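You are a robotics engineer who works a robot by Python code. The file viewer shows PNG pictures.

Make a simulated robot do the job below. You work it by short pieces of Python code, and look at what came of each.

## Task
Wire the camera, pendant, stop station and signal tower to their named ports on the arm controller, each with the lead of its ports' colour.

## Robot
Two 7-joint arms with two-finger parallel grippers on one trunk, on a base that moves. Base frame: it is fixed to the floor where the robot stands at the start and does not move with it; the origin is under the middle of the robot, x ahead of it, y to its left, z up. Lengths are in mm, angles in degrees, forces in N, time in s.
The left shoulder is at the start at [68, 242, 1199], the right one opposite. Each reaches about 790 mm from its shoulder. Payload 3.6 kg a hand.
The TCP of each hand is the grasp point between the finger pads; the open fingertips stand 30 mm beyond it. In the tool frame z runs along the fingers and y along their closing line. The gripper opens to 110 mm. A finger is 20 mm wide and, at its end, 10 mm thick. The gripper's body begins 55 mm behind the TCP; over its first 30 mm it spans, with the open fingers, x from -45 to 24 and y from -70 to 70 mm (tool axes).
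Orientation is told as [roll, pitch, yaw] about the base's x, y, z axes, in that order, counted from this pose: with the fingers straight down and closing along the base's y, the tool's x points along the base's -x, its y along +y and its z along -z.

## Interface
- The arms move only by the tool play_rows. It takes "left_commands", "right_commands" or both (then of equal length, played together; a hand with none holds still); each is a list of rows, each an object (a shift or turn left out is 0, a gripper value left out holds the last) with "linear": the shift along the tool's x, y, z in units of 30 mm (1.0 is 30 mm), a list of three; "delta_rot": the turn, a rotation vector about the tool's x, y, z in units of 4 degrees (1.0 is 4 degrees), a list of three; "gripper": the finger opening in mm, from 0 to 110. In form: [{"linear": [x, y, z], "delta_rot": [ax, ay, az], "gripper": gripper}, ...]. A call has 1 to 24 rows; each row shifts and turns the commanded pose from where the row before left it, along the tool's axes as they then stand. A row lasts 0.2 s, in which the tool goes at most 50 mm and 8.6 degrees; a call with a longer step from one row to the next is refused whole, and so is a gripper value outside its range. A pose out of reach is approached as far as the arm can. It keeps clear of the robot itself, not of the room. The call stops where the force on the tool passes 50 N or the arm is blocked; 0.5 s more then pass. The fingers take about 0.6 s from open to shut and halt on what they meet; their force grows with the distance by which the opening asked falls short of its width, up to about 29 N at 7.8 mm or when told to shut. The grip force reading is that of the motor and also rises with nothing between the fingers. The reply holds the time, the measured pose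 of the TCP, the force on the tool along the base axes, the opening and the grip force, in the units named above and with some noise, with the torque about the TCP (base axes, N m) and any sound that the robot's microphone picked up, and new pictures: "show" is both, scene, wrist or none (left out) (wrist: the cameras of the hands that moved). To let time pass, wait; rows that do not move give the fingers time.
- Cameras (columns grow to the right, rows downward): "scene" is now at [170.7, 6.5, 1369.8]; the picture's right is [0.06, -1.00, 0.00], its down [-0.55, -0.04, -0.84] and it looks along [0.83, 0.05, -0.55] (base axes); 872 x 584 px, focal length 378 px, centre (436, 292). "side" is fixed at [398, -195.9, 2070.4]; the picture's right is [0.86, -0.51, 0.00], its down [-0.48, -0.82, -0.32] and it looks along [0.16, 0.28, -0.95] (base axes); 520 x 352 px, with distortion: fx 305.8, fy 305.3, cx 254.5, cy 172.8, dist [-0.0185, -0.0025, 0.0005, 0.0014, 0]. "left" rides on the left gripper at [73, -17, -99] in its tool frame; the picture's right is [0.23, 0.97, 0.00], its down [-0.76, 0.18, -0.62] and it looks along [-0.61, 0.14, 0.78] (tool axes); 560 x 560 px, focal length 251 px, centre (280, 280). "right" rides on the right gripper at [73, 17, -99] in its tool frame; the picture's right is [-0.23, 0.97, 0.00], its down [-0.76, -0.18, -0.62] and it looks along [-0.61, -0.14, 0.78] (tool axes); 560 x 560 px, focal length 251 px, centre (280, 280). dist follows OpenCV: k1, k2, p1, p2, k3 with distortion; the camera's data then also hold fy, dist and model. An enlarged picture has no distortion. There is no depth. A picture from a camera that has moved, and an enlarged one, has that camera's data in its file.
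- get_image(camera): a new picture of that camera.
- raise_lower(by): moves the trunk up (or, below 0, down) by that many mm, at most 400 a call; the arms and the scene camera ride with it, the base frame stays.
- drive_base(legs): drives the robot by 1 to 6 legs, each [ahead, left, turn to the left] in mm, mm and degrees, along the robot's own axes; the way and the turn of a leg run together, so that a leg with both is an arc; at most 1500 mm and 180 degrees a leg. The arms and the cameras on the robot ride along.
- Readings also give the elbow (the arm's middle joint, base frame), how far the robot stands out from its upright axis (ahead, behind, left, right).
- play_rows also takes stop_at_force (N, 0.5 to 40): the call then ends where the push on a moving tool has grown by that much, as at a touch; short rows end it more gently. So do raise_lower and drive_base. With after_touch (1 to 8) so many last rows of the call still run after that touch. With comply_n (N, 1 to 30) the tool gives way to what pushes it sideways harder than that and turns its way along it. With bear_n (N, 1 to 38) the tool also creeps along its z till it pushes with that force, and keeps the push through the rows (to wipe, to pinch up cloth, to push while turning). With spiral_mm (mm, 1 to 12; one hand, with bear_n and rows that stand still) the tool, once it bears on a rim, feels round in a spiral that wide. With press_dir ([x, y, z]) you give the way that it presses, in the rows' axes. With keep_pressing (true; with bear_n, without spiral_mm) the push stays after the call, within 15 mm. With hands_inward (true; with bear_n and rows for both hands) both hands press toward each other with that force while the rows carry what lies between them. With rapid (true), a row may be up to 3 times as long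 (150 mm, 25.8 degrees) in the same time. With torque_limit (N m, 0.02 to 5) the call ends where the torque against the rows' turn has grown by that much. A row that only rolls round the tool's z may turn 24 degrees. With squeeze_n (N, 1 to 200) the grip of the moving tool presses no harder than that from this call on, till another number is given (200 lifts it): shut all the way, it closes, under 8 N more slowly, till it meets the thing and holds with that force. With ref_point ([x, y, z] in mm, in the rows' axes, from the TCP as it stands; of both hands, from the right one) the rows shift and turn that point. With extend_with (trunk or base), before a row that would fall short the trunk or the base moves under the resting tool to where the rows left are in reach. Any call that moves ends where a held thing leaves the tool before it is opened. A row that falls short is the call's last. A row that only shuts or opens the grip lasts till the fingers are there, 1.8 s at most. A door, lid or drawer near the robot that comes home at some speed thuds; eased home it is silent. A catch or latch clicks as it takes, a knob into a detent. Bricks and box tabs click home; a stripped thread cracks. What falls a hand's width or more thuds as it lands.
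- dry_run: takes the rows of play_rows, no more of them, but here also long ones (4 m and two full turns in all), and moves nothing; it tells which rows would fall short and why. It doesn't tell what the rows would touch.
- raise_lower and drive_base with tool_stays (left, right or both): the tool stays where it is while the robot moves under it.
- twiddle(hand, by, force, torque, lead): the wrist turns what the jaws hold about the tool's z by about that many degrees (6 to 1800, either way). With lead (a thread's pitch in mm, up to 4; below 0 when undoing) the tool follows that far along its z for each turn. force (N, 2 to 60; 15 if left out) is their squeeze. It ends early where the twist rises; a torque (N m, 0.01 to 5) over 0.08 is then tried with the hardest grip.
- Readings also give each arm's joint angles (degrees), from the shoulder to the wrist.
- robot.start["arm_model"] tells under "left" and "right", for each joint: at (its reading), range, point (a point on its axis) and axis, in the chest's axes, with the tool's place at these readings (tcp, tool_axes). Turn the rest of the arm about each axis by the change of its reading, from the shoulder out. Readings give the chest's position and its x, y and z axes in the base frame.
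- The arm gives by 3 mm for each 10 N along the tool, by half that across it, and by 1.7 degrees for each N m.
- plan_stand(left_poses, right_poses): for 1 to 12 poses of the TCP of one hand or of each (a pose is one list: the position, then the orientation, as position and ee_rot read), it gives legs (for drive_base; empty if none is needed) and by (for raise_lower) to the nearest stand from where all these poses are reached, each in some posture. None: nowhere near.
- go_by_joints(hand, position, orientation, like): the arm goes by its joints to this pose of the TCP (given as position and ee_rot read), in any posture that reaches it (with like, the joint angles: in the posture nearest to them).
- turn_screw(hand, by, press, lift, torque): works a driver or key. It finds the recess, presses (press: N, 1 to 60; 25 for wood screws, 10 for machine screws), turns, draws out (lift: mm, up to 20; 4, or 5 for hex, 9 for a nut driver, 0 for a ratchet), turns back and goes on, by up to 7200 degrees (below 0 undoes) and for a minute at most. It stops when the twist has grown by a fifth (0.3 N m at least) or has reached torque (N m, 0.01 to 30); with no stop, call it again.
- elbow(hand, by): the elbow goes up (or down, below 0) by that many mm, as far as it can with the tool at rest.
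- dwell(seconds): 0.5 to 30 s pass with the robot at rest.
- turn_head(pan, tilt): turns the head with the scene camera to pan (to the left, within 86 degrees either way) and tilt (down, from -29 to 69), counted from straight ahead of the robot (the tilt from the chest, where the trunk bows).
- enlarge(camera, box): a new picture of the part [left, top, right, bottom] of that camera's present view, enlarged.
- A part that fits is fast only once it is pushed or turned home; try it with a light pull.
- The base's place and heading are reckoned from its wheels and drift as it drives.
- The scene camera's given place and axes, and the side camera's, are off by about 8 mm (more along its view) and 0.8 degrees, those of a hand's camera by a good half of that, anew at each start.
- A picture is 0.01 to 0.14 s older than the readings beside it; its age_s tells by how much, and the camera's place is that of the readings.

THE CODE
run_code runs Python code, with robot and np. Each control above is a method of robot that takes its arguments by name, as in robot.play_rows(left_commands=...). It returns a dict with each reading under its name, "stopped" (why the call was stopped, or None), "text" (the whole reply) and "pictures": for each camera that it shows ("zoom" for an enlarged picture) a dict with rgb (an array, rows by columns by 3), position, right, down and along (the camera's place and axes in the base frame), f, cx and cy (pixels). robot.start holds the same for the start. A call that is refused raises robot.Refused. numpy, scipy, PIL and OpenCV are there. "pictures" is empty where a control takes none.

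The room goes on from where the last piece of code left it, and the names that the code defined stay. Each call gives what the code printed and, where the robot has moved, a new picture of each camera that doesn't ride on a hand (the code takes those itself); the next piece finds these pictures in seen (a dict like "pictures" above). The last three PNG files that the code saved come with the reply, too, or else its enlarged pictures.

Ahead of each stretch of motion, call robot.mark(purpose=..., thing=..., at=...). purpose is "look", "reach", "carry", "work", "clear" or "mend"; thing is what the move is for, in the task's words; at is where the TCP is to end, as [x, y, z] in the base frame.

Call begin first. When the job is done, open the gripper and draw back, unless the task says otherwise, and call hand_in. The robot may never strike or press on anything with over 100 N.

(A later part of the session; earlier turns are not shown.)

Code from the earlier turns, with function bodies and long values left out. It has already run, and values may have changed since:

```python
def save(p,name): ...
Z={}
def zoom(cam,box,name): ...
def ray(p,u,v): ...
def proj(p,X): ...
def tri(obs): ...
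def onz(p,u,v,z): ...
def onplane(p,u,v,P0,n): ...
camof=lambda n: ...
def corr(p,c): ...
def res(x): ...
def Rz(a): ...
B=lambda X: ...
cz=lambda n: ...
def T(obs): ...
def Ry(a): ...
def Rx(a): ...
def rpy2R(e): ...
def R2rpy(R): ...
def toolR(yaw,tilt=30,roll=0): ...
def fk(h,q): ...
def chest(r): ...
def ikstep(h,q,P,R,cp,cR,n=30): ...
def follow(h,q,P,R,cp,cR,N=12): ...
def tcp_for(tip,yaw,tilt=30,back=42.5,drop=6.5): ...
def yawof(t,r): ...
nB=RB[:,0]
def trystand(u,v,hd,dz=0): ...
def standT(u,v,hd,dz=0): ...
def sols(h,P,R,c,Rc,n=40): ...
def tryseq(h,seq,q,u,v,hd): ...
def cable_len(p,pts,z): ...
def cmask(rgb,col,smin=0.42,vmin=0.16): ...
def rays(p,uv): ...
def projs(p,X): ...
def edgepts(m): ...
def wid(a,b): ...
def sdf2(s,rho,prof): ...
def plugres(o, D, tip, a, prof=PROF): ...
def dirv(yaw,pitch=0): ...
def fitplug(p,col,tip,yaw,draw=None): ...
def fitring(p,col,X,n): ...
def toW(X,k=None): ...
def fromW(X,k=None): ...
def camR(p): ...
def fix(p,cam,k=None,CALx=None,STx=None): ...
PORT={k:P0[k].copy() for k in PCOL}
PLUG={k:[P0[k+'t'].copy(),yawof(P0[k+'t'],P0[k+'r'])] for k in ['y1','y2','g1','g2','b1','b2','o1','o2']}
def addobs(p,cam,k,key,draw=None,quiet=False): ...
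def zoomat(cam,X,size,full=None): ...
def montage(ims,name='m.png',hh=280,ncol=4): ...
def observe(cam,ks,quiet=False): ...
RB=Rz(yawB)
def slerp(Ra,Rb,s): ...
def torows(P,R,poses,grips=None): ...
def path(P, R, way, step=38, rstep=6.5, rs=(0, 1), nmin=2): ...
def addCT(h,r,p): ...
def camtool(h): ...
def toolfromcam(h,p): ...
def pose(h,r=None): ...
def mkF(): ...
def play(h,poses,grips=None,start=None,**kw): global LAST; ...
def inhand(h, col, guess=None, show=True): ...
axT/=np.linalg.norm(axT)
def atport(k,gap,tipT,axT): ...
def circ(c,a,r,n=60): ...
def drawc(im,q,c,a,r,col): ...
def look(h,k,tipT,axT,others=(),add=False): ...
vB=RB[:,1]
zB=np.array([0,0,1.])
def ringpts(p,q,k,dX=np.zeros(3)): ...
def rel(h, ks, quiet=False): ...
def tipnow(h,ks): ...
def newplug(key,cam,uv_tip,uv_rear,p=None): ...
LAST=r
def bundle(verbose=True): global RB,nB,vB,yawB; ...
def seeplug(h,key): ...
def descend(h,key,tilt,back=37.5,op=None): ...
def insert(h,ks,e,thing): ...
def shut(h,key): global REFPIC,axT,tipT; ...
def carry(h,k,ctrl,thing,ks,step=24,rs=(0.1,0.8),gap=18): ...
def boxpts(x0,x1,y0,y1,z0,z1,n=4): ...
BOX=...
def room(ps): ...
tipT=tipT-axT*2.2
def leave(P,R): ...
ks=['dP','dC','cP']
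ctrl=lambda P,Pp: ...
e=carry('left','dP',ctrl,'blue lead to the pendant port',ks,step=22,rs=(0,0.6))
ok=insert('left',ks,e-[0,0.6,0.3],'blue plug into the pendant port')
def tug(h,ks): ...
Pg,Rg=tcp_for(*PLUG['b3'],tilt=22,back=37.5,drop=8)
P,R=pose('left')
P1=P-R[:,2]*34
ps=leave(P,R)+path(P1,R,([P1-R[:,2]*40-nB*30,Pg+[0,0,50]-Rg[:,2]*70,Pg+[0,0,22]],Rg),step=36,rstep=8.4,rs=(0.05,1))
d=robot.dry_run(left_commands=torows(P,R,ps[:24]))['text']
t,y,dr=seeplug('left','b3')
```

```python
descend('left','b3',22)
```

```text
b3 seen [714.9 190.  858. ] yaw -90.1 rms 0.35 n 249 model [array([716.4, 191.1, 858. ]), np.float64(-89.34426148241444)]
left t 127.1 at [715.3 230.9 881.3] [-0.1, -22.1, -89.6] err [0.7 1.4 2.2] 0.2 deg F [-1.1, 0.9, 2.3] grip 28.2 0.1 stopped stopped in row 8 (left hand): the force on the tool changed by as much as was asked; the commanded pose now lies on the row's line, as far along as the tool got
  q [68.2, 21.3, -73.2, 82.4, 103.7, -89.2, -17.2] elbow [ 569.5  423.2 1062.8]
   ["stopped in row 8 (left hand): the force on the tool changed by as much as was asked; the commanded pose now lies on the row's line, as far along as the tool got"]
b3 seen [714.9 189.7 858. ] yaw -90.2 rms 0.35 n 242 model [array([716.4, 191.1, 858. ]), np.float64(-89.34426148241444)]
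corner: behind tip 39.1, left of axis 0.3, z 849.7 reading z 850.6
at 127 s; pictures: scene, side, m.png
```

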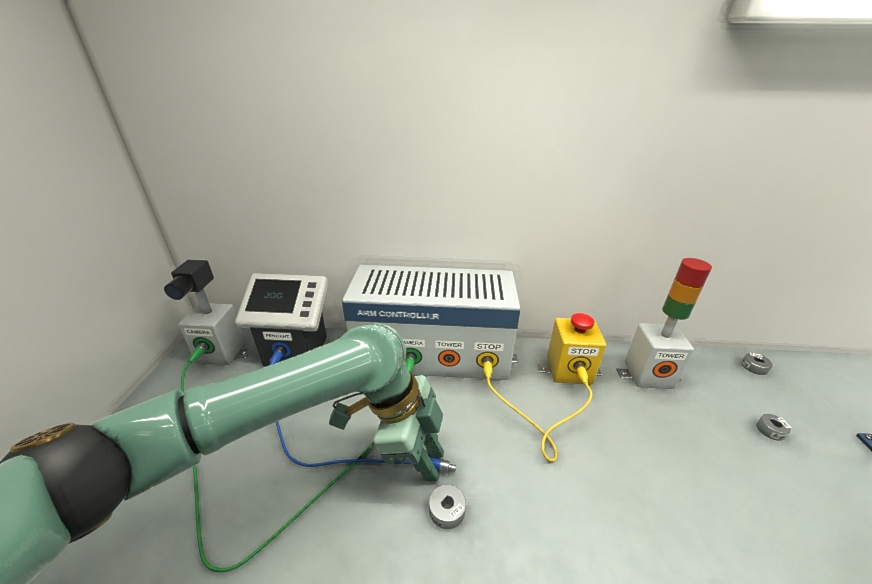

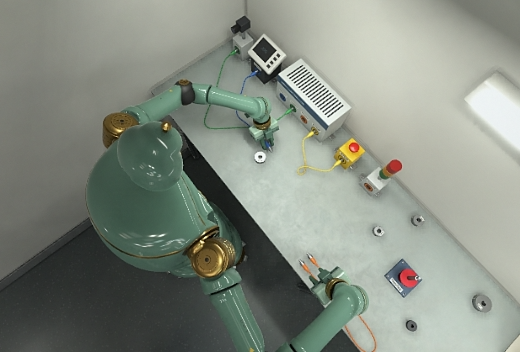

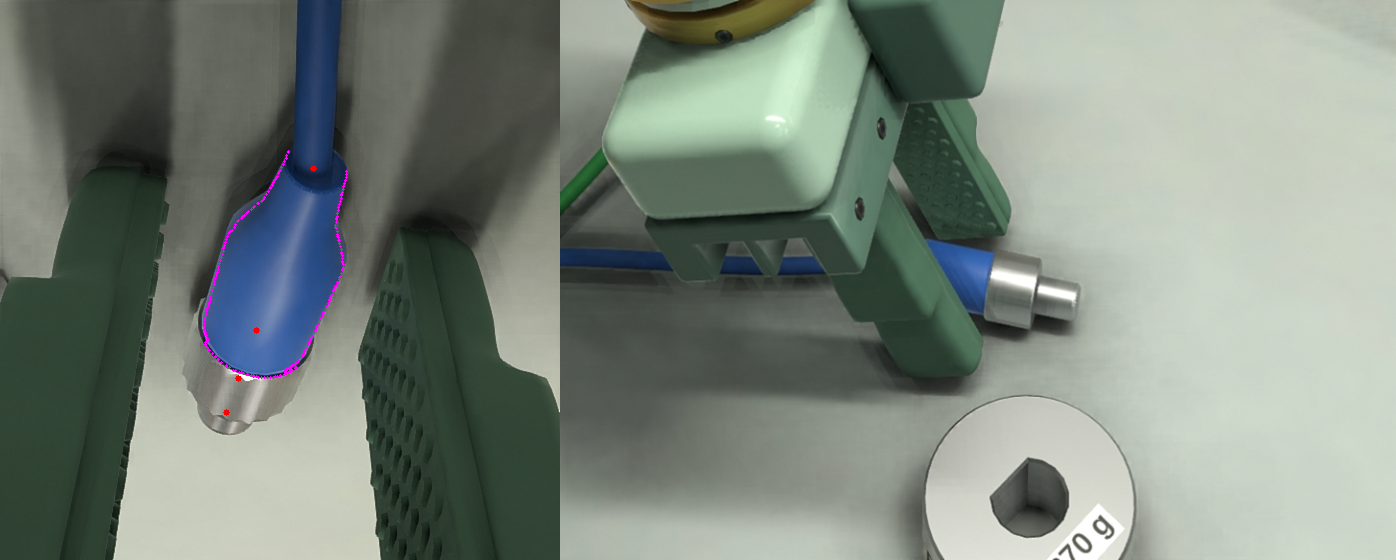

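```python
if shut('left','b3'):
    ks=['cP','cT','cC','dP']
    ctrl=lambda P,Pp:[P+[0,0,90],RB@np.array([770,255,985.]),Pp-nB*45]
    P,R=pose('left'); Pp,Rp=atport('cP',18,tipT,axT); ps=path(P,R,(ctrl(P,Pp)+[Pp],Rp),step=22,rs=(0.08,0.85)); print(room(ps),room([atport('cP',-10,tipT,axT)])); print(np.array([B(a) for a,_ in ps]).round(0))
    e=carry('left','cP',ctrl,'blue lead to the controller PENDANT port',ks,step=22,rs=(0.08,0.85))
```

```text
b3 seen [714.9 189.3 857.7] yaw -90.3 rms 0.33 n 238 model [array([716.4, 191.1, 857.7]), np.float64(-89.34426148241444)]
left t 128.2 at [715.  230.7 881.3] [0.0, -22.0, -89.6] err [-0.3 -0.2 -0. ] 0.1 deg F [1.0, 0.7, 1.0] grip 14.4 28.6 stopped None
  q [68.2, 21.4, -73.2, 82.6, 103.6, -89.2, -17.1] elbow [ 566.4  424.2 1067.5]
tipT [-29.6   0.   37.5] [-0.926, 0.0, 0.377]
{'ctrl': 36, 'weight': 5} {'ctrl': 8, 'pend': 47}
[[741. 127. 889.]
 [741. 128. 896.]
 [741. 130. 904.]
 [742. 133. 912.]
 [743. 137. 920.]
 [745. 143. 927.]
 [747. 149. 935.]
 [750. 157. 941.]
 [754. 166. 947.]
 [758. 176. 952.]
 [763. 187. 955.]
 [769. 198. 956.]
 [776. 208. 956.]
 [784. 217. 955.]
 [792. 225. 952.]
 [801. 231. 948.]
 [809. 236. 944.]
 [818. 240. 939.]
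 [826. 242. 935.]
 [834. 243. 931.]
 [842. 244. 928.]
 [850. 244. 926.]
 [857. 244. 924.]
 [864. 244. 923.]]
24 every row is in reach
left t 133.4 at [820.7 364.8 923.9] [0.5, -22.3, 7.7] err [-0.4  1.   0.5] 0.4 deg F [-0.2, -0.5, 0.1] grip 14.3 29.3 stopped None
  q [77.7, 25.0, -77.4, 76.5, 80.7, -89.8, 77.6] elbow [ 580.4  443.7 1110.9]
tip-port (u,v,z) [-18.2   1.1   0.6]
cP seen-model [-0.   0.7 -0.5] r 18.17 11.00 rms 0.22 cover 0.58
cT seen-model [-0.   0.7 -0.1] r 18.06 10.66 rms 0.05 cover 1.00
cC seen-model [-0.   0.8 -0.2] r 17.92 10.85 rms 0.17 cover 0.92
dP seen-model [-0.   1.3 -0.6] r 17.97 10.79 rms 0.17 cover 0.96
rings ['cP', 'cT', 'cC', 'dP'] shift (u,v,z) [ 0.3 -0.9  0.2] cost 19.01
tip against cP (in, left, up) [-17.9   0.2   0.8]
at 133 s; pictures: scene, side, m.png
```

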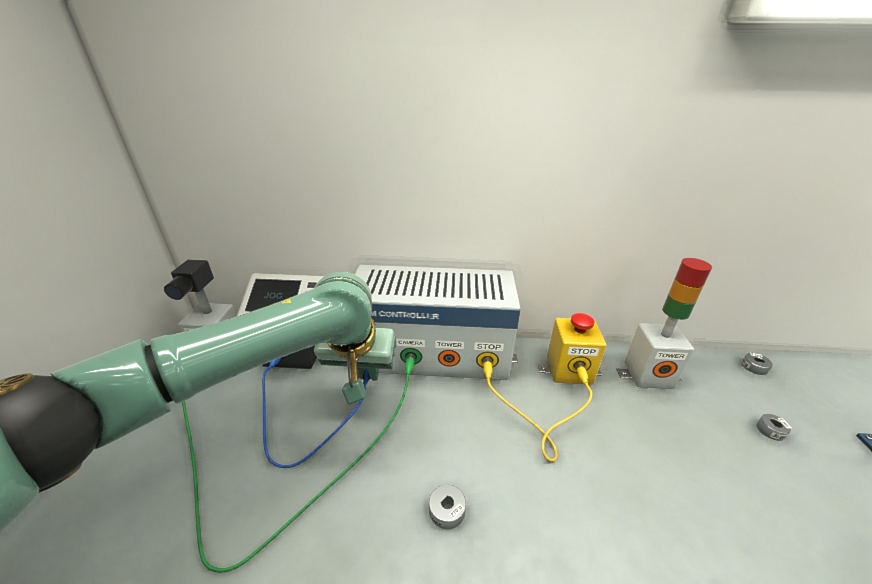

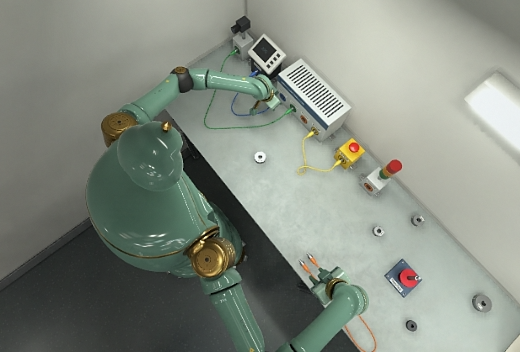

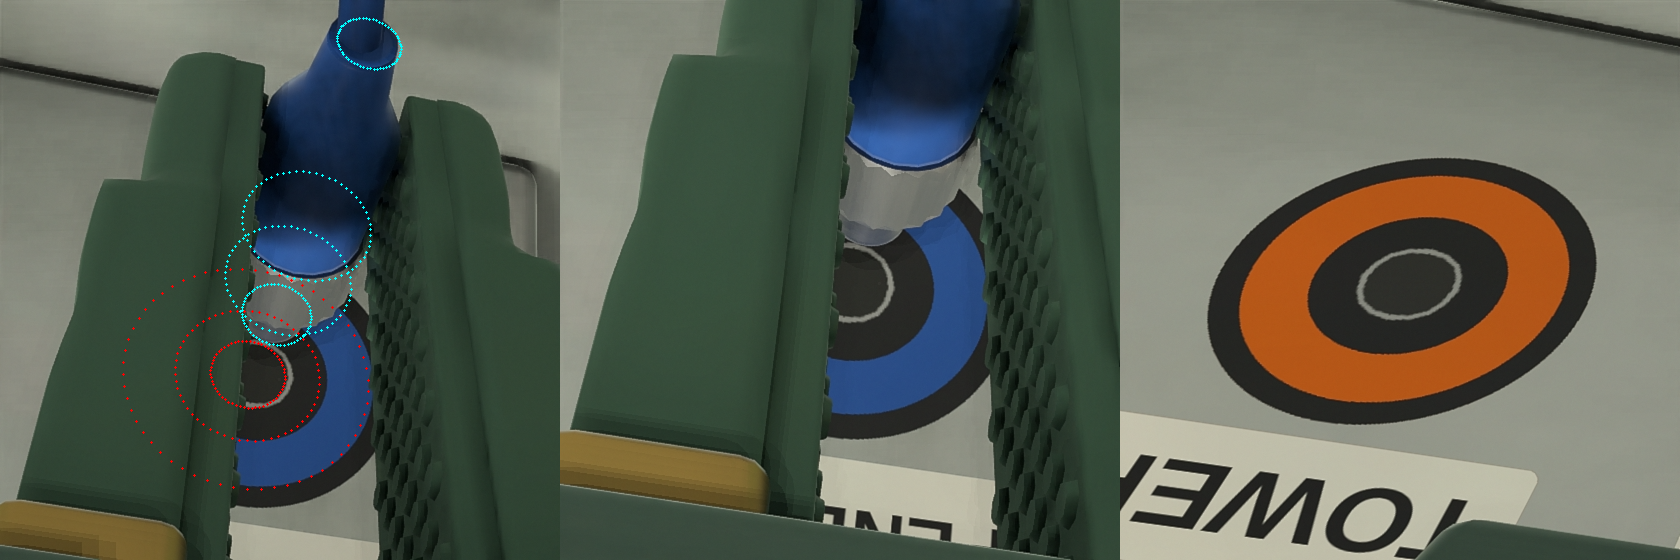

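```python
def tipnow(h,ks):
    P,R=pose(h); near=(toW(P+R@tipT)-PORT[ks[0]])@nB>-8
    d=rel(h,ks[1:] if near else ks); t=toW(P+R@tipT)+(d if d is not None else 0); e=RB.T@(t-PORT[ks[0]]); print('tip against',ks[0],'(in, left, up)',e); return e
ok=insert('left',ks,e-[0,0.7,0.3],'blue plug into the controller PENDANT port')
if ok: tug('left',ks)
p,q=look('left','cP',tipT,axT,['cC'])
```

```text
left t 135.4 at [842.6 368.  923.3] [-0.2, -21.9, 8.5] err [-3.7 -1.  -0.2] 0.3 deg F [-7.9, -0.5, 0.0] grip 14.3 28.8 stopped None
  q [78.4, 21.1, -76.2, 67.2, 81.0, -87.4, 71.7] elbow [ 589.4  423.2 1113.7]
F [-7.9  0.6  0. ]
rings ['cT', 'cC', 'dP'] shift (u,v,z) [ 1.7 -0.4  0.5] cost 8.15
tip against cP (in, left, up) [5.5 0.9 0.2]
left t 137.0 at [848.8 369.9 923.7] [0.0, -21.9, 8.6] err [6.2 1.8 0.4] 0.2 deg F [-10.1, 0.2, -1.5] grip 14.3 29.0 stopped None
  q [78.7, 20.1, -75.9, 64.9, 81.1, -87.0, 70.4] elbow [ 590.5  417.3 1115.2]
   ['heard: snap']
F [-10.    1.6  -1.5]
rings ['cT', 'cC', 'dP'] shift (u,v,z) [ 0.6 -1.7  0.1] cost 3.12
tip against cP (in, left, up) [10.7  0.8  0.1]
left t 138.1 at [848.9 369.1 923.4] [-0.4, -22.3, 8.2] err [ 4.9 -0.  -0.4] 0.8 deg F [4.0, 0.7, -0.5] grip 14.3 29.1 stopped None
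  q [78.4, 20.9, -75.7, 66.4, 80.7, -86.5, 70.5] elbow [ 588.3  420.9 1112.5]
F [ 4.1  0.1 -0.5]
rings ['cT', 'cC', 'dP'] shift (u,v,z) [ 0.5 -0.4  0.2] cost 5.87
tip against cP (in, left, up) [10.7  0.8  0.2]
tip-port (u,v,z) [10.3  1.2  0. ]
cP seen-model [-0.   0.1 -1.4] r 18.96 11.77 rms 0.35 cover 0.46
cC seen-model [ 0.   0.2 -0.4] r 17.96 10.87 rms 0.16 cover 0.92
at 138 s; pictures: scene, side, m.png
```

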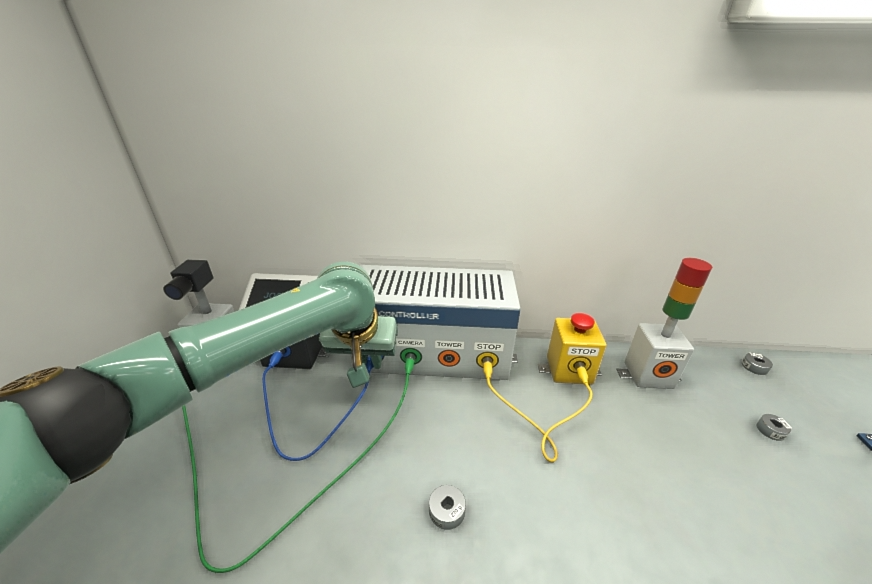

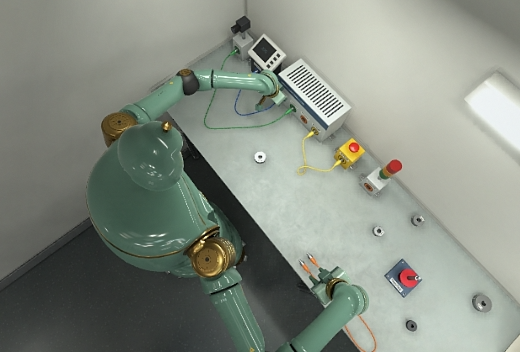

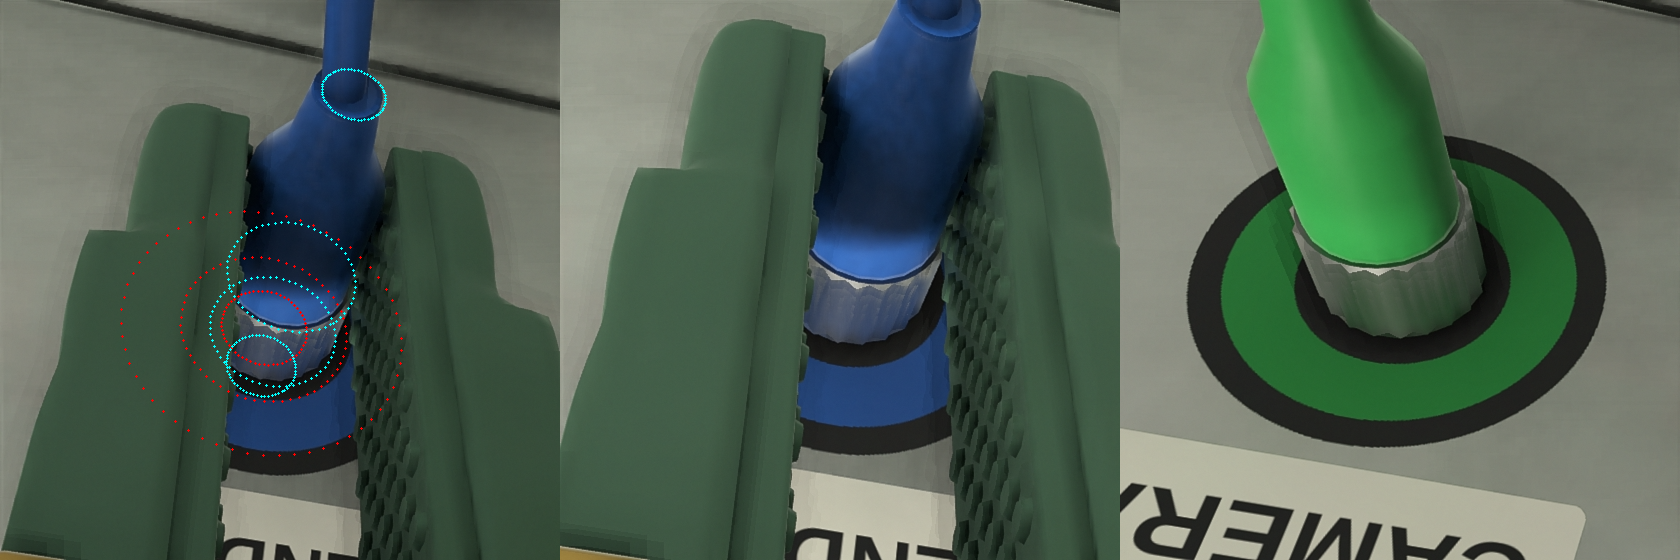

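```python
P,R=pose('left'); P1=P-R[:,2]*34; Pw=RB@np.array([790,310,1090.]); Rw=toolR(0,22)
ps=leave(P,R)+path(P1,R,([P1-R[:,2]*80,Pw],Rw),step=36,rs=(0.2,1))
c,Rc=chest(LAST); q,e_,el=follow('left',LAST['left_joint angles'],Pw,Rw,c,Rc); print(room(ps[4:]),q.round(0),e_,(el@RB)[:,1].max())
assert (el@RB)[:,1].max()<585
robot.mark(purpose='clear',thing='blue plug in the controller PENDANT port',at=[float(a) for a in Pw])
r=play('left',ps,[34]*4+list(np.linspace(34,70,len(ps)-4)))
observe('right',['o1','o2'])
t,y,_=seeplug('right','o1')
Pg,Rg=tcp_for(t,(y+PLUG['o1'][1])/2,tilt=22,back=37.5,drop=8); P,R=pose('right')
ps=path(P,R,([Pg+[0,0,30]-Rg[:,2]*30,Pg+[0,0,22]],Rg),step=30)
robot.mark(purpose='reach',thing='orange lead, first plug',at=[float(a) for a in Pg])
r=play('right',ps,[31]*len(ps))
if r['stopped'] is None: descend('right','o1',22)
zoom('side',[270,190,450,352],'t')
```

```text
{'ctrl': 29} [  92.   45.  -72.  103.  108. -109.   81.] 0.005073457967014436 536.4452576024586
left t 141.8 at [ 736.1  416.  1090.7] [0.1, -21.7, -0.1] err [-2.  -3.   0.7] 0.3 deg F [0.4, -0.2, 0.4] grip 70.0 0.1 stopped None
  q [92.1, 44.4, -71.3, 102.8, 109.1, -110.6, 82.5] elbow [ 543.1  535.1 1191.1]
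right o1 d [-1.4 -0.6  0. ] yaw 97.5 rms 0.20 n 377
right o2 d [-1.2 -0.5  0. ] yaw 97.5 rms 0.18 n 363
o1 seen [ 611.9 -237.6  858. ] yaw 97.6 rms 0.20 n 375 model [array([ 613.3, -237. ,  858. ]), np.float64(95.92132666172907)]
right t 143.3 at [ 615.9 -276.3  905.3] [0.0, -22.2, 97.0] err [-0.6  0.5  1.7] 0.3 deg F [0.2, -0.1, 0.0] grip 31.5 0.0 stopped None
  q [108.0, 97.0, -122.6, 106.9, 127.6, -77.7, -63.8] elbow [ 302.4 -459.8 1186.2]
o1 seen [ 612.9 -235.7  858. ] yaw 95.9 rms 0.27 n 245 model [array([ 613.3, -237. ,  858. ]), np.float64(95.92132666172907)]
right t 145.5 at [ 618.7 -274.7  880.1] [0.0, -21.6, 96.0] err [1.7 0.2 1. ] 0.3 deg F [-0.4, 0.6, 2.4] grip 31.4 0.1 stopped stopped in row 7 (right hand): the force on the tool changed by as much as was asked; the commanded pose now lies on the row's line, as far along as the tool got
  q [105.5, 94.5, -125.2, 105.2, 125.5, -70.8, -66.3] elbow [ 315.2 -462.4 1186.9]
   ["stopped in row 7 (right hand): the force on the tool changed by as much as was asked; the commanded pose now lies on the row's line, as far along as the tool got"]
o1 seen [ 613.4 -238.3  858. ] yaw 96.0 rms 0.38 n 263 model [array([ 613.3, -237. ,  858. ]), np.float64(95.92132666172907)]
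corner: behind tip 34.9, left of axis -1.5, z 848.5 reading z 850.5
at 145 s; pictures: scene, side, m.png, t.png
```

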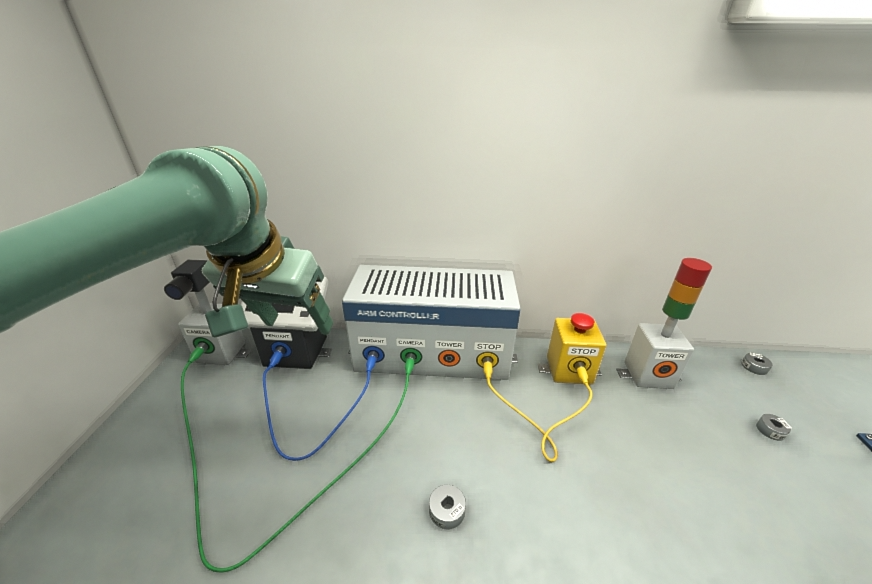

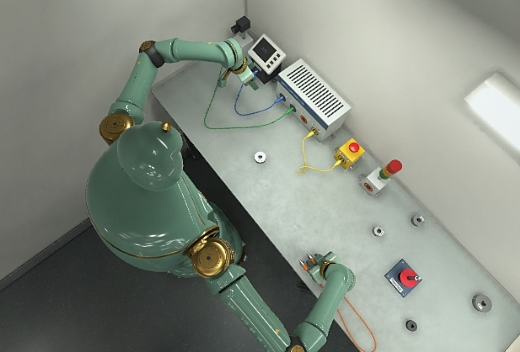

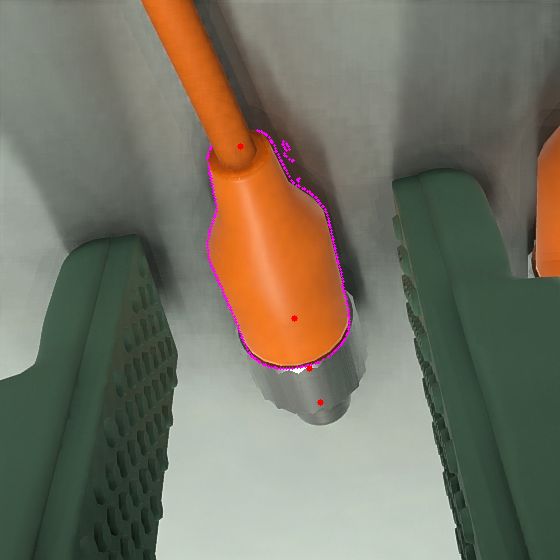

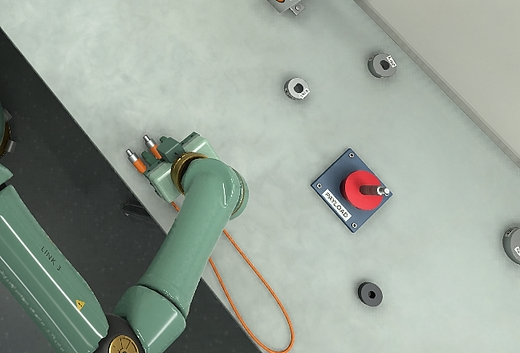

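```python
if shut('right','o1'):
    ks=['dT','dS']
    ctrl=lambda P,Pp:[P+[0,0,70]+nB*20,RB@np.array([720,-300,945.]),Pp-nB*50]
    P,R=pose('right'); Pp,Rp=atport('dT',18,tipT,axT); ps=path(P,R,(ctrl(P,Pp)+[Pp],Rp),step=22,rs=(0.12,0.88)); print(room(ps),room([atport('dT',-10,tipT,axT)]))
    e=carry('right','dT',ctrl,'orange lead to the signal tower port',ks,step=22,rs=(0.12,0.88))
    zoom('side',[270,190,450,352],'t')
```

```text
o1 seen [ 613.6 -236.4  856.5] yaw 95.5 rms 0.44 n 269 model [array([ 613.3, -237. ,  856.5]), np.float64(95.92132666172907)]
right t 146.6 at [ 618.2 -274.9  880.1] [0.0, -21.6, 96.0] err [-0.5 -0.2  0. ] 0.0 deg F [0.6, -0.8, 1.8] grip 14.5 29.4 stopped None
  q [105.5, 94.6, -125.2, 105.3, 125.5, -70.9, -66.3] elbow [ 315.2 -462.4 1186.9]
tipT [-27.2   0.   36.2] [-0.929, 0.0, 0.371]
{'tower': 36, 'lamp': 48} {'stop': 59, 'tower': 8, 'lamp': 20}
23 every row is in reach
right t 151.6 at [ 898.  -157.   923.3] [0.2, -22.0, 7.8] err [-0.5 -2.3 -0.2] 0.5 deg F [-0.1, -0.1, 0.0] grip 14.5 28.9 stopped None
  q [103.6, 47.8, -120.7, 74.1, 104.4, -53.9, 44.5] elbow [ 537.7 -363.  1212.3]
tip-port (u,v,z) [-18.6  -2.4   0.1]
dT seen-model [ 0.   0.3 -1.2] r 18.02 10.72 rms 0.20 cover 0.50
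dS seen-model [ 0.  -2.6 -2.2] r 18.26 8.44 rms 0.53 cover 0.88
rings ['dT', 'dS'] shift (u,v,z) [-0.  -0.3  1.4] cost 5.27
tip against dT (in, left, up) [-18.6  -2.7   1.5]
at 152 s; pictures: scene, side, m.png, t.png
```

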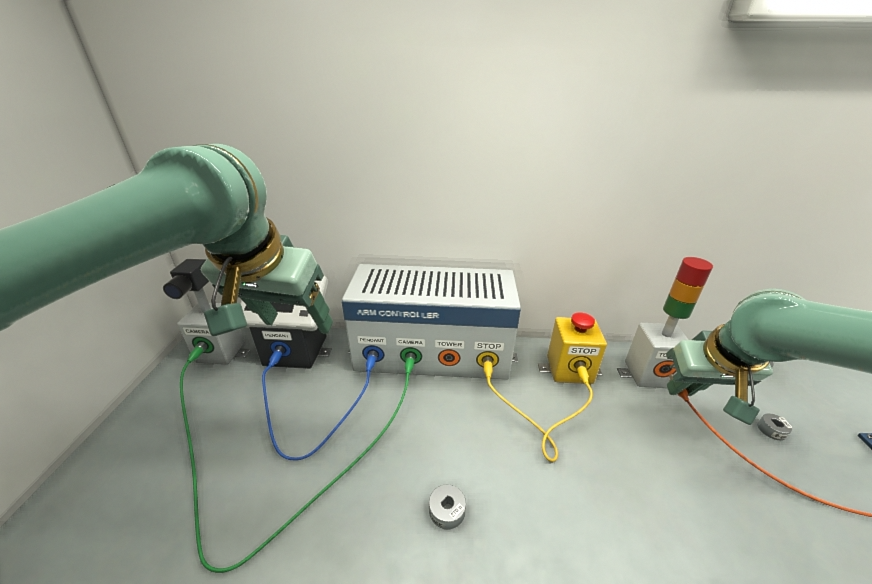

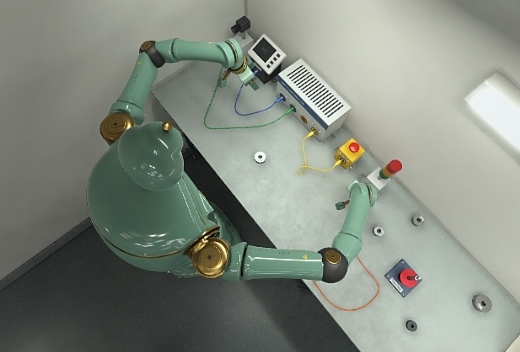

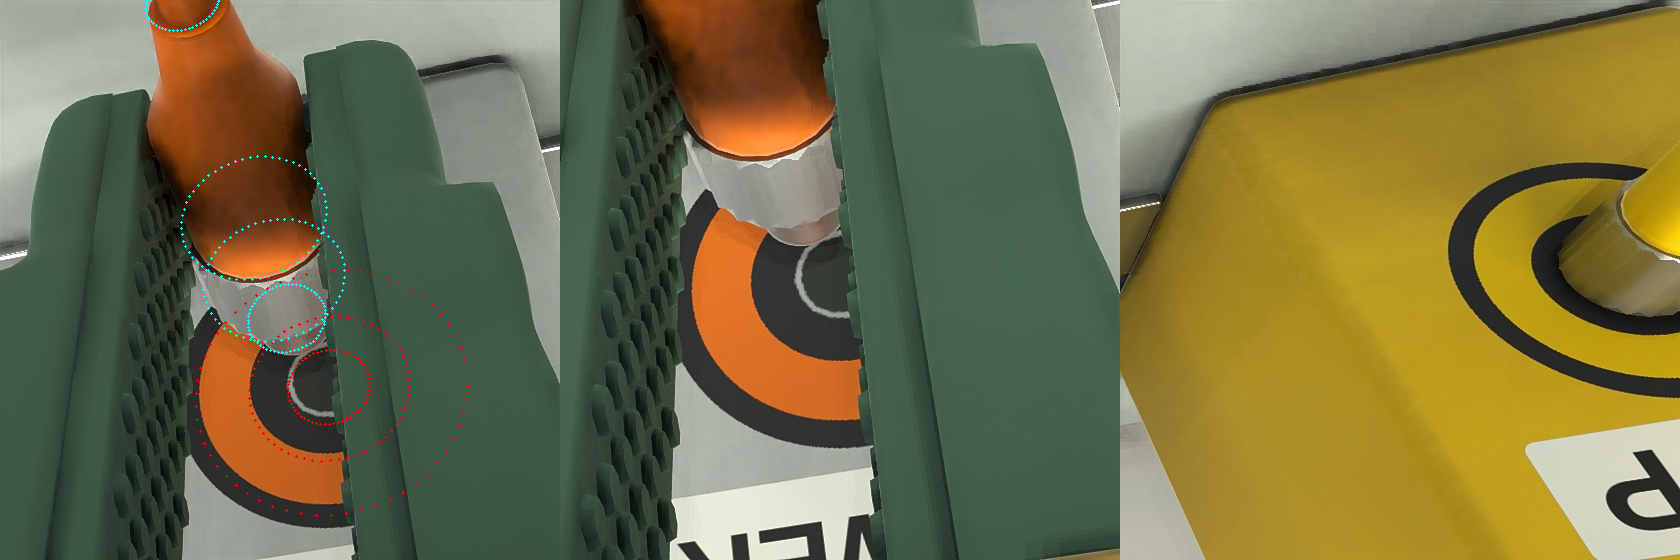

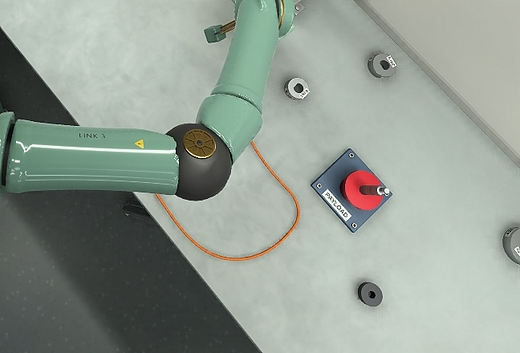

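```python
_rel=rel
def rel(h,ks,quiet=False): return _rel(h,ks,quiet) if len(ks) else None
def insert(h,ks,e,thing):
    k=ks[0]; P,R=pose(h); Rp=atport(k,0,tipT,axT)[1]; tip0=P+R@tipT; gap=-e[0]
    off=-vB*e[1]-zB*e[2]
    ds=[d for d in np.linspace(0,gap-4,int(np.ceil((gap-4)/5))+1)[1:]]+[gap+d for d in (-1,2,4.5,6.5,8)]
    ps=[(tip0+off*min(1,d/(gap*0.55))+nB*d-Rp@tipT,Rp) for d in ds]
    robot.mark(purpose='work',thing=thing,at=[float(a) for a in atport(k,-10,tipT,axT)[0]])
    r=play(h,ps,stop_at_force=8); print('F',RB.T@np.array(r[h+'_force']))
    e=tipnow(h,ks)
    if e[0]<2.8 or abs(e[1])>2.5 or abs(e[2])>2.8: print('not entered'); return False
    P,R=pose(h)
    r=play(h,[(P,R)]*6,bear_n=18,press_dir=[float(a) for a in axT]); print('F',RB.T@np.array(r[h+'_force']))
    e=tipnow(h,ks); return e[0]>7.5 and 'snap' in r['text']
ks=['dT']
ok=insert('right',ks,e-[0,0.2,0.4],'orange plug into the signal tower port')
if ok: tug('right',ks)
p,q=look('right','dT',tipT,axT,[])
zoom('side',[270,210,400,298],'t')
```

```text
right t 153.5 at [ 922.6 -152.   922.5] [-0.3, -21.1, 8.2] err [-1.6 -1.4  0. ] 0.9 deg F [-6.7, -1.5, -0.3] grip 14.5 29.2 stopped None
  q [100.6, 42.4, -117.9, 63.9, 110.1, -56.7, 38.7] elbow [ 558.2 -339.8 1205.5]
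F [-6.8 -0.5 -0.3]
tip against dT (in, left, up) [ 5.9 -1.  -1.5]
right t 155.0 at [ 926.9 -151.2  923.1] [-0.3, -20.8, 8.2] err [4.3 0.7 0.7] 0.3 deg F [-11.2, -1.0, -0.4] grip 14.5 29.5 stopped None
  q [99.8, 41.3, -117.1, 61.4, 111.3, -57.3, 37.3] elbow [ 562.  -332.7 1202.6]
   ['heard: snap']
F [-11.2   0.6  -0.4]
tip against dT (in, left, up) [10.2 -0.8 -1. ]
right t 156.1 at [ 926.7 -150.3  922.9] [-0.3, -21.4, 8.2] err [ 5.1  1.7 -0.3] 0.6 deg F [3.5, 0.7, -1.2] grip 14.5 28.6 stopped None
  q [100.2, 42.1, -117.3, 63.0, 109.9, -56.5, 38.2] elbow [ 560.7 -334.8 1200.8]
F [ 3.6  0.2 -1.2]
tip against dT (in, left, up) [10.4  0.2 -0.8]
tip-port (u,v,z) [10.4  0.2 -0.8]
dT seen-model [ 0.   2.4 -8.1] r 18.11 10.82 rms 0.47 cover 0.46
at 156 s; pictures: scene, side, m.png, t.png
```

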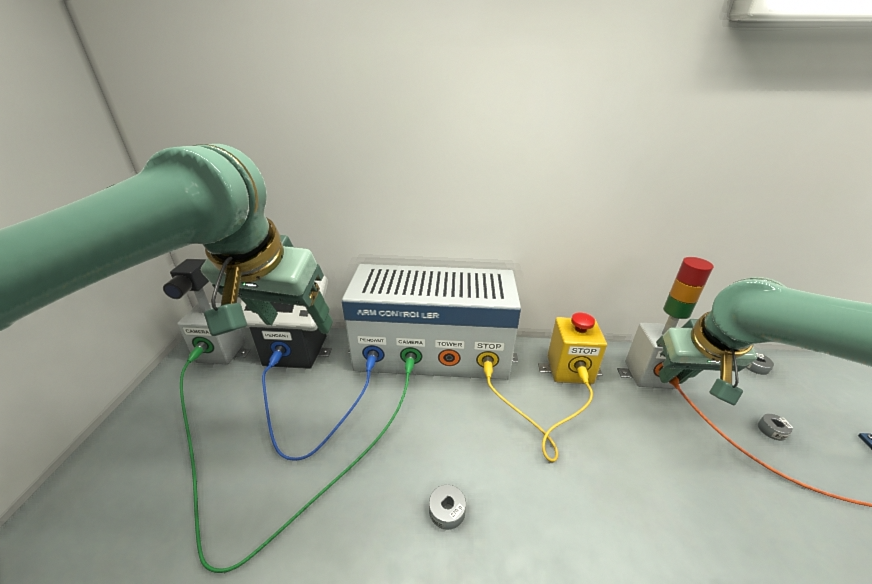

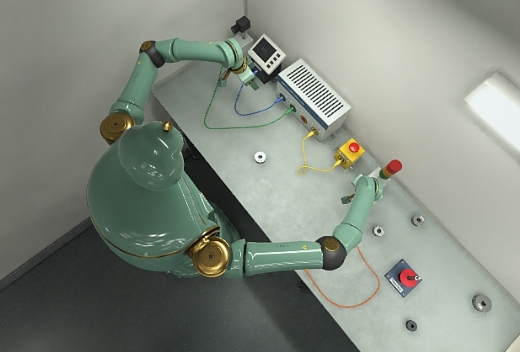

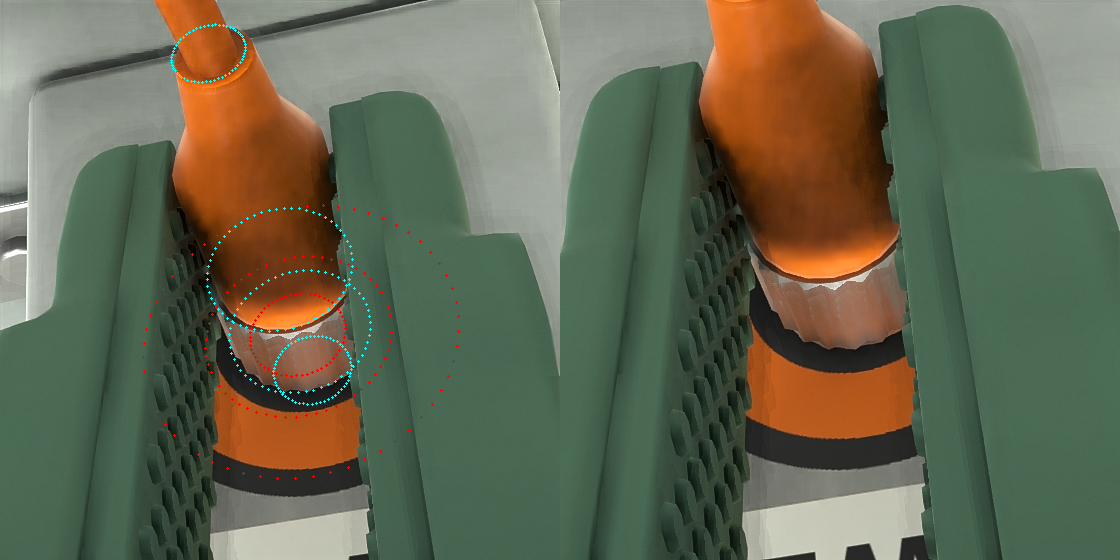

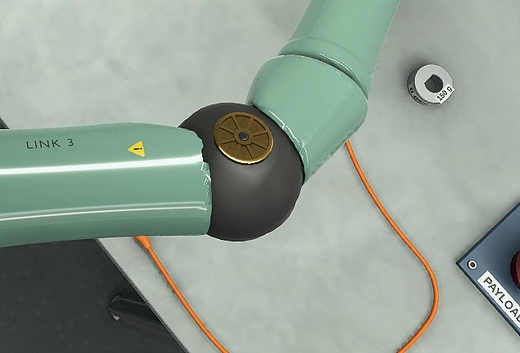

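```python
q=fix(Z['t'],'side'); r1,r2=onz(q,150,250,858),onz(q,141,238,858); print(B(r1),yawof(r2,r1),'edge',B(onz(q,112,258,850)),B(onz(q,180,340,850)))
y0=yawof(r2,r1); y0=0.5*(y0+yawof(r1,onz(q,190,310,853))); print(y0)
PLUG['o3']=[r1+dirv(y0)*54,y0]; print(B(PLUG['o3'][0]))
Pg,Rg=tcp_for(*PLUG['o3'],tilt=22,back=37.5,drop=8); P,R=pose('right'); P1=P-R[:,2]*34
ps=leave(P,R)+path(P1,R,([P1-R[:,2]*60-nB*30,Pg+[0,0,110]+nB*60,Pg+[0,0,45]],Rg),step=36,rstep=8.4,rs=(0.05,1))
print(len(ps),room(ps[4:])); d=robot.dry_run(right_commands=torows(P,R,ps))['text']; print(d)
if 'every row is in reach' in d:
    robot.mark(purpose='reach',thing='orange lead, second plug (after letting go of the first)',at=[float(a) for a in Pg])
    r=play('right',ps,[31]*len(ps))
    t,y,dr=seeplug('right','o3')
    montage(dr+[robot.get_image(camera='right')['pictures']['right']['rgb']],hh=560)
```

```text
[ 526.6 -374.1  858. ] 95.59901128145371 edge [ 494.8 -357.7  850. ] [ 496.2 -451.5  850. ]
94.21704945371701
[ 530.3 -320.3  858. ]
18 {'tower': 37, 'lamp': 48}
every row is in reach
right t 160.4 at [ 570.3 -281.6  925.2] [-0.4, -22.3, 94.5] err [-3.  -0.4 -1.4] 0.6 deg F [0.8, 0.4, 0.2] grip 31.5 0.0 stopped None
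  q [112.1, 109.6, -119.6, 116.7, 126.3, -87.2, -56.3] elbow [ 240.9 -451.2 1167.8]
o3 seen [ 575.2 -240.7  858. ] yaw 88.5 rms 0.17 n 366 model [array([ 570.4, -241.8,  858. ]), np.float64(94.21704945371701)]
at 160 s; pictures: scene, side, m.png
```

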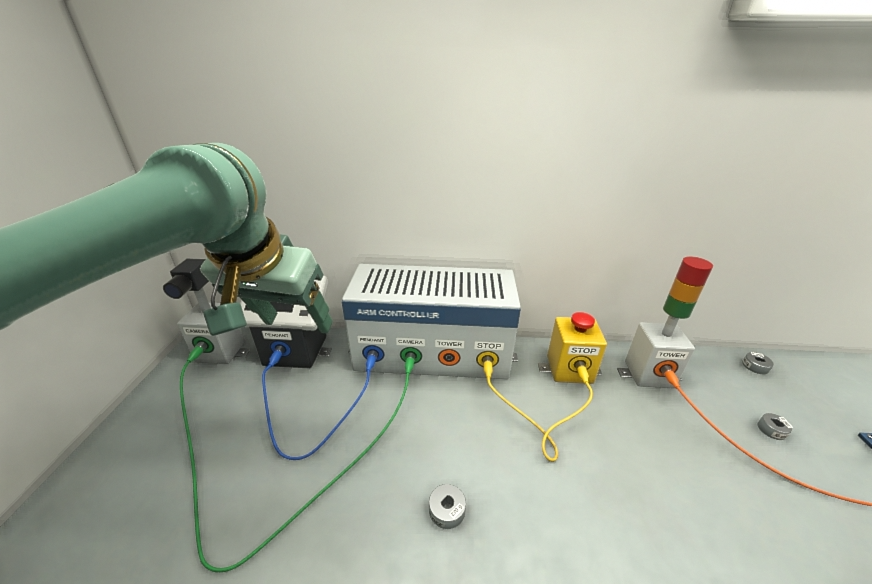

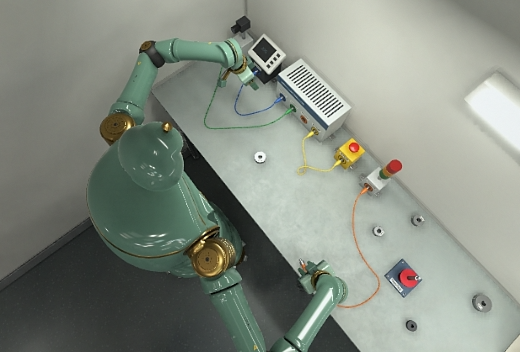

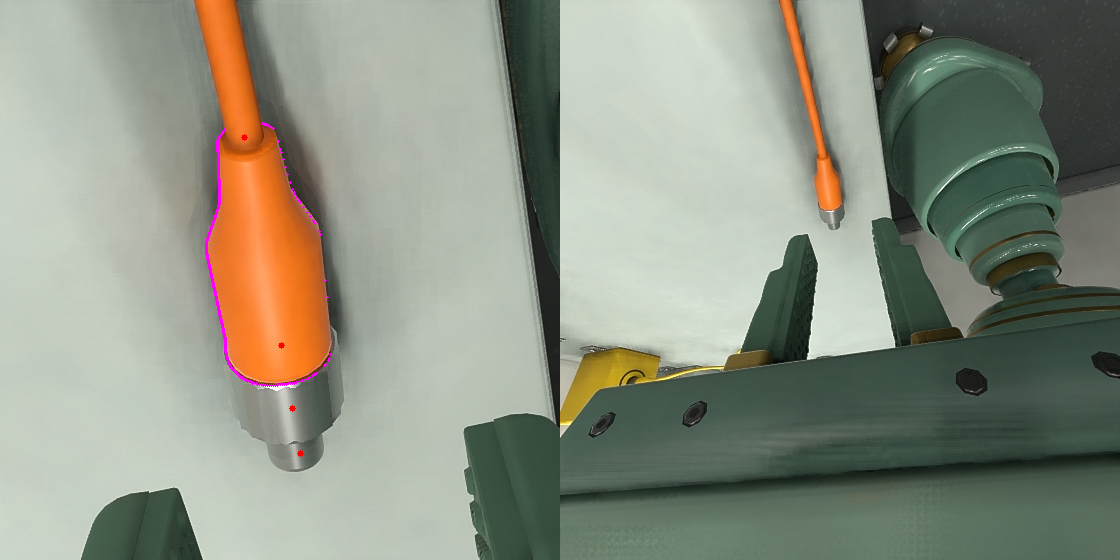

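```python
PLUG['o3']=[t,y]
descend('right','o3',22)
```

```text
o3 seen [ 576.6 -240.7  858. ] yaw 86.3 rms 0.14 n 372 model [array([ 575.2, -240.7,  858. ]), np.float64(88.50183534363146)]
right t 163.9 at [ 576.5 -281.5  880.3] [0.2, -21.8, 87.4] err [ 1.7 -1.4  1.2] 0.2 deg F [0.0, -0.4, 0.5] grip 31.4 0.1 stopped stopped in row 11 (right hand): the force on the tool changed by as much as was asked; the commanded pose now lies on the row's line, as far along as the tool got
  q [105.3, 105.2, -124.3, 113.5, 119.4, -70.3, -58.1] elbow [ 255.4 -458.7 1177.7]
   ["stopped in row 11 (right hand): the force on the tool changed by as much as was asked; the commanded pose now lies on the row's line, as far along as the tool got"]
o3 seen [ 576.6 -241.7  858. ] yaw 87.0 rms 0.23 n 234 model [array([ 575.2, -240.7,  858. ]), np.float64(88.50183534363146)]
corner: behind tip 37.9, left of axis -1.9, z 848.7 reading z 850.6
at 164 s; pictures: scene, side, m.png
```

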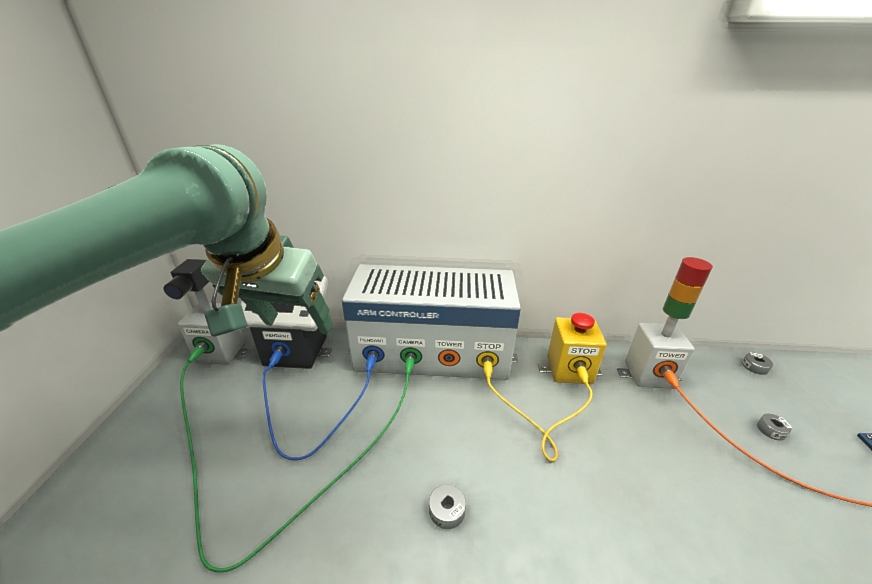

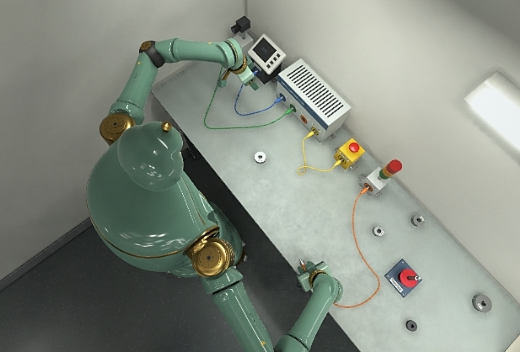

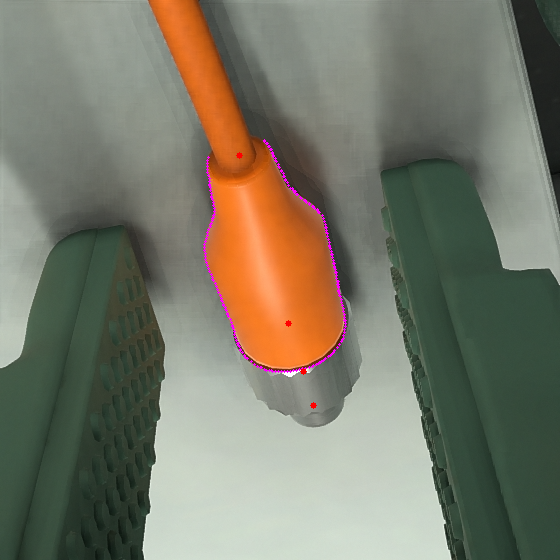

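```python
if shut('right','o3'):
    ks=['cT','cC','cP']
    ctrl=lambda P,Pp:[P+[0,0,90]+nB*15,RB@np.array([600,-100,1000.]),RB@np.array([700,130,1000.]),Pp-nB*70+[0,0,10]]
    P,R=pose('right'); Pp,Rp=atport('cT',18,tipT,axT); ps=path(P,R,(ctrl(P,Pp)+[Pp],Rp),step=30,rs=(0.2,0.88)); print(room(ps),room([atport('cT',-10,tipT,axT)])); print(np.array([B(a) for a,_ in ps]).round(0))
    c,Rc=chest(LAST); print(follow('right',LAST['right_joint angles'],*atport('cT',-12,tipT,axT),c,Rc)[:2])
    if min(room(ps).values())>15: e=carry('right','cT',ctrl,'orange lead to the controller TOWER port',ks,step=30,rs=(0.2,0.88))
```

```text
o3 seen [ 576.6 -240.1  856.7] yaw 87.3 rms 0.22 n 233 model [array([ 575.2, -240.7,  856.7]), np.float64(88.50183534363146)]
right t 165.1 at [ 576.9 -281.5  880.2] [0.1, -21.9, 87.4] err [ 0.4 -0.  -0. ] 0.1 deg F [0.5, 0.1, 0.2] grip 14.6 29.2 stopped None
  q [105.4, 105.1, -124.4, 113.4, 119.5, -70.3, -58.2] elbow [ 255.4 -458.7 1177.7]
tipT [-29.6   0.   37.3] [-0.928, 0.0, 0.372]
{'ctrl': 36} {'ctrl': 8}
[[ 535. -355.  899.]
 [ 541. -343.  915.]
 [ 547. -326.  927.]
 [ 553. -306.  938.]
 [ 560. -284.  946.]
 [ 568. -260.  954.]
 [ 577. -234.  960.]
 [ 586. -206.  966.]
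 [ 597. -177.  971.]
 [ 609. -147.  974.]
 [ 622. -116.  977.]
 [ 636.  -85.  979.]
 [ 651.  -55.  979.]
 [ 667.  -25.  978.]
 [ 684.    2.  976.]
 [ 702.   28.  973.]
 [ 722.   50.  968.]
 [ 742.   69.  963.]
 [ 762.   84.  956.]
 [ 783.   94.  949.]
 [ 804.  101.  941.]
 [ 825.  104.  934.]
 [ 845.  104.  928.]
 [ 865.  104.  923.]]
(array([  94.2,   -7.1, -112.3,   41.1,  105.4,  -69.8,   74. ]), np.float64(0.2764728626264477))
24 every row is in reach
right t 170.6 at [842.9 227.1 923.5] [0.0, -21.5, 8.2] err [1.7 1.7 0. ] 0.3 deg F [0.2, 0.5, -0.2] grip 14.6 28.6 stopped None
  q [93.7, -1.3, -106.1, 55.1, 97.0, -75.4, 85.1] elbow [ 616.3 -108.4 1174. ]
tip-port (u,v,z) [-16.2   1.4  -0.2]
cT seen-model [-0.   1.2  0.6] r 18.03 10.78 rms 0.33 cover 0.62
cC seen-model [-0.   0.7  0.6] r 17.81 10.78 rms 0.16 cover 0.88
cP seen-model [0.  0.4 0.5] r 17.88 10.69 rms 0.18 cover 0.92
rings ['cT', 'cC', 'cP'] shift (u,v,z) [-0.7 -1.  -0.2] cost 5.47
tip against cT (in, left, up) [-16.9   0.4  -0.4]
at 171 s; pictures: scene, side, m.png
```

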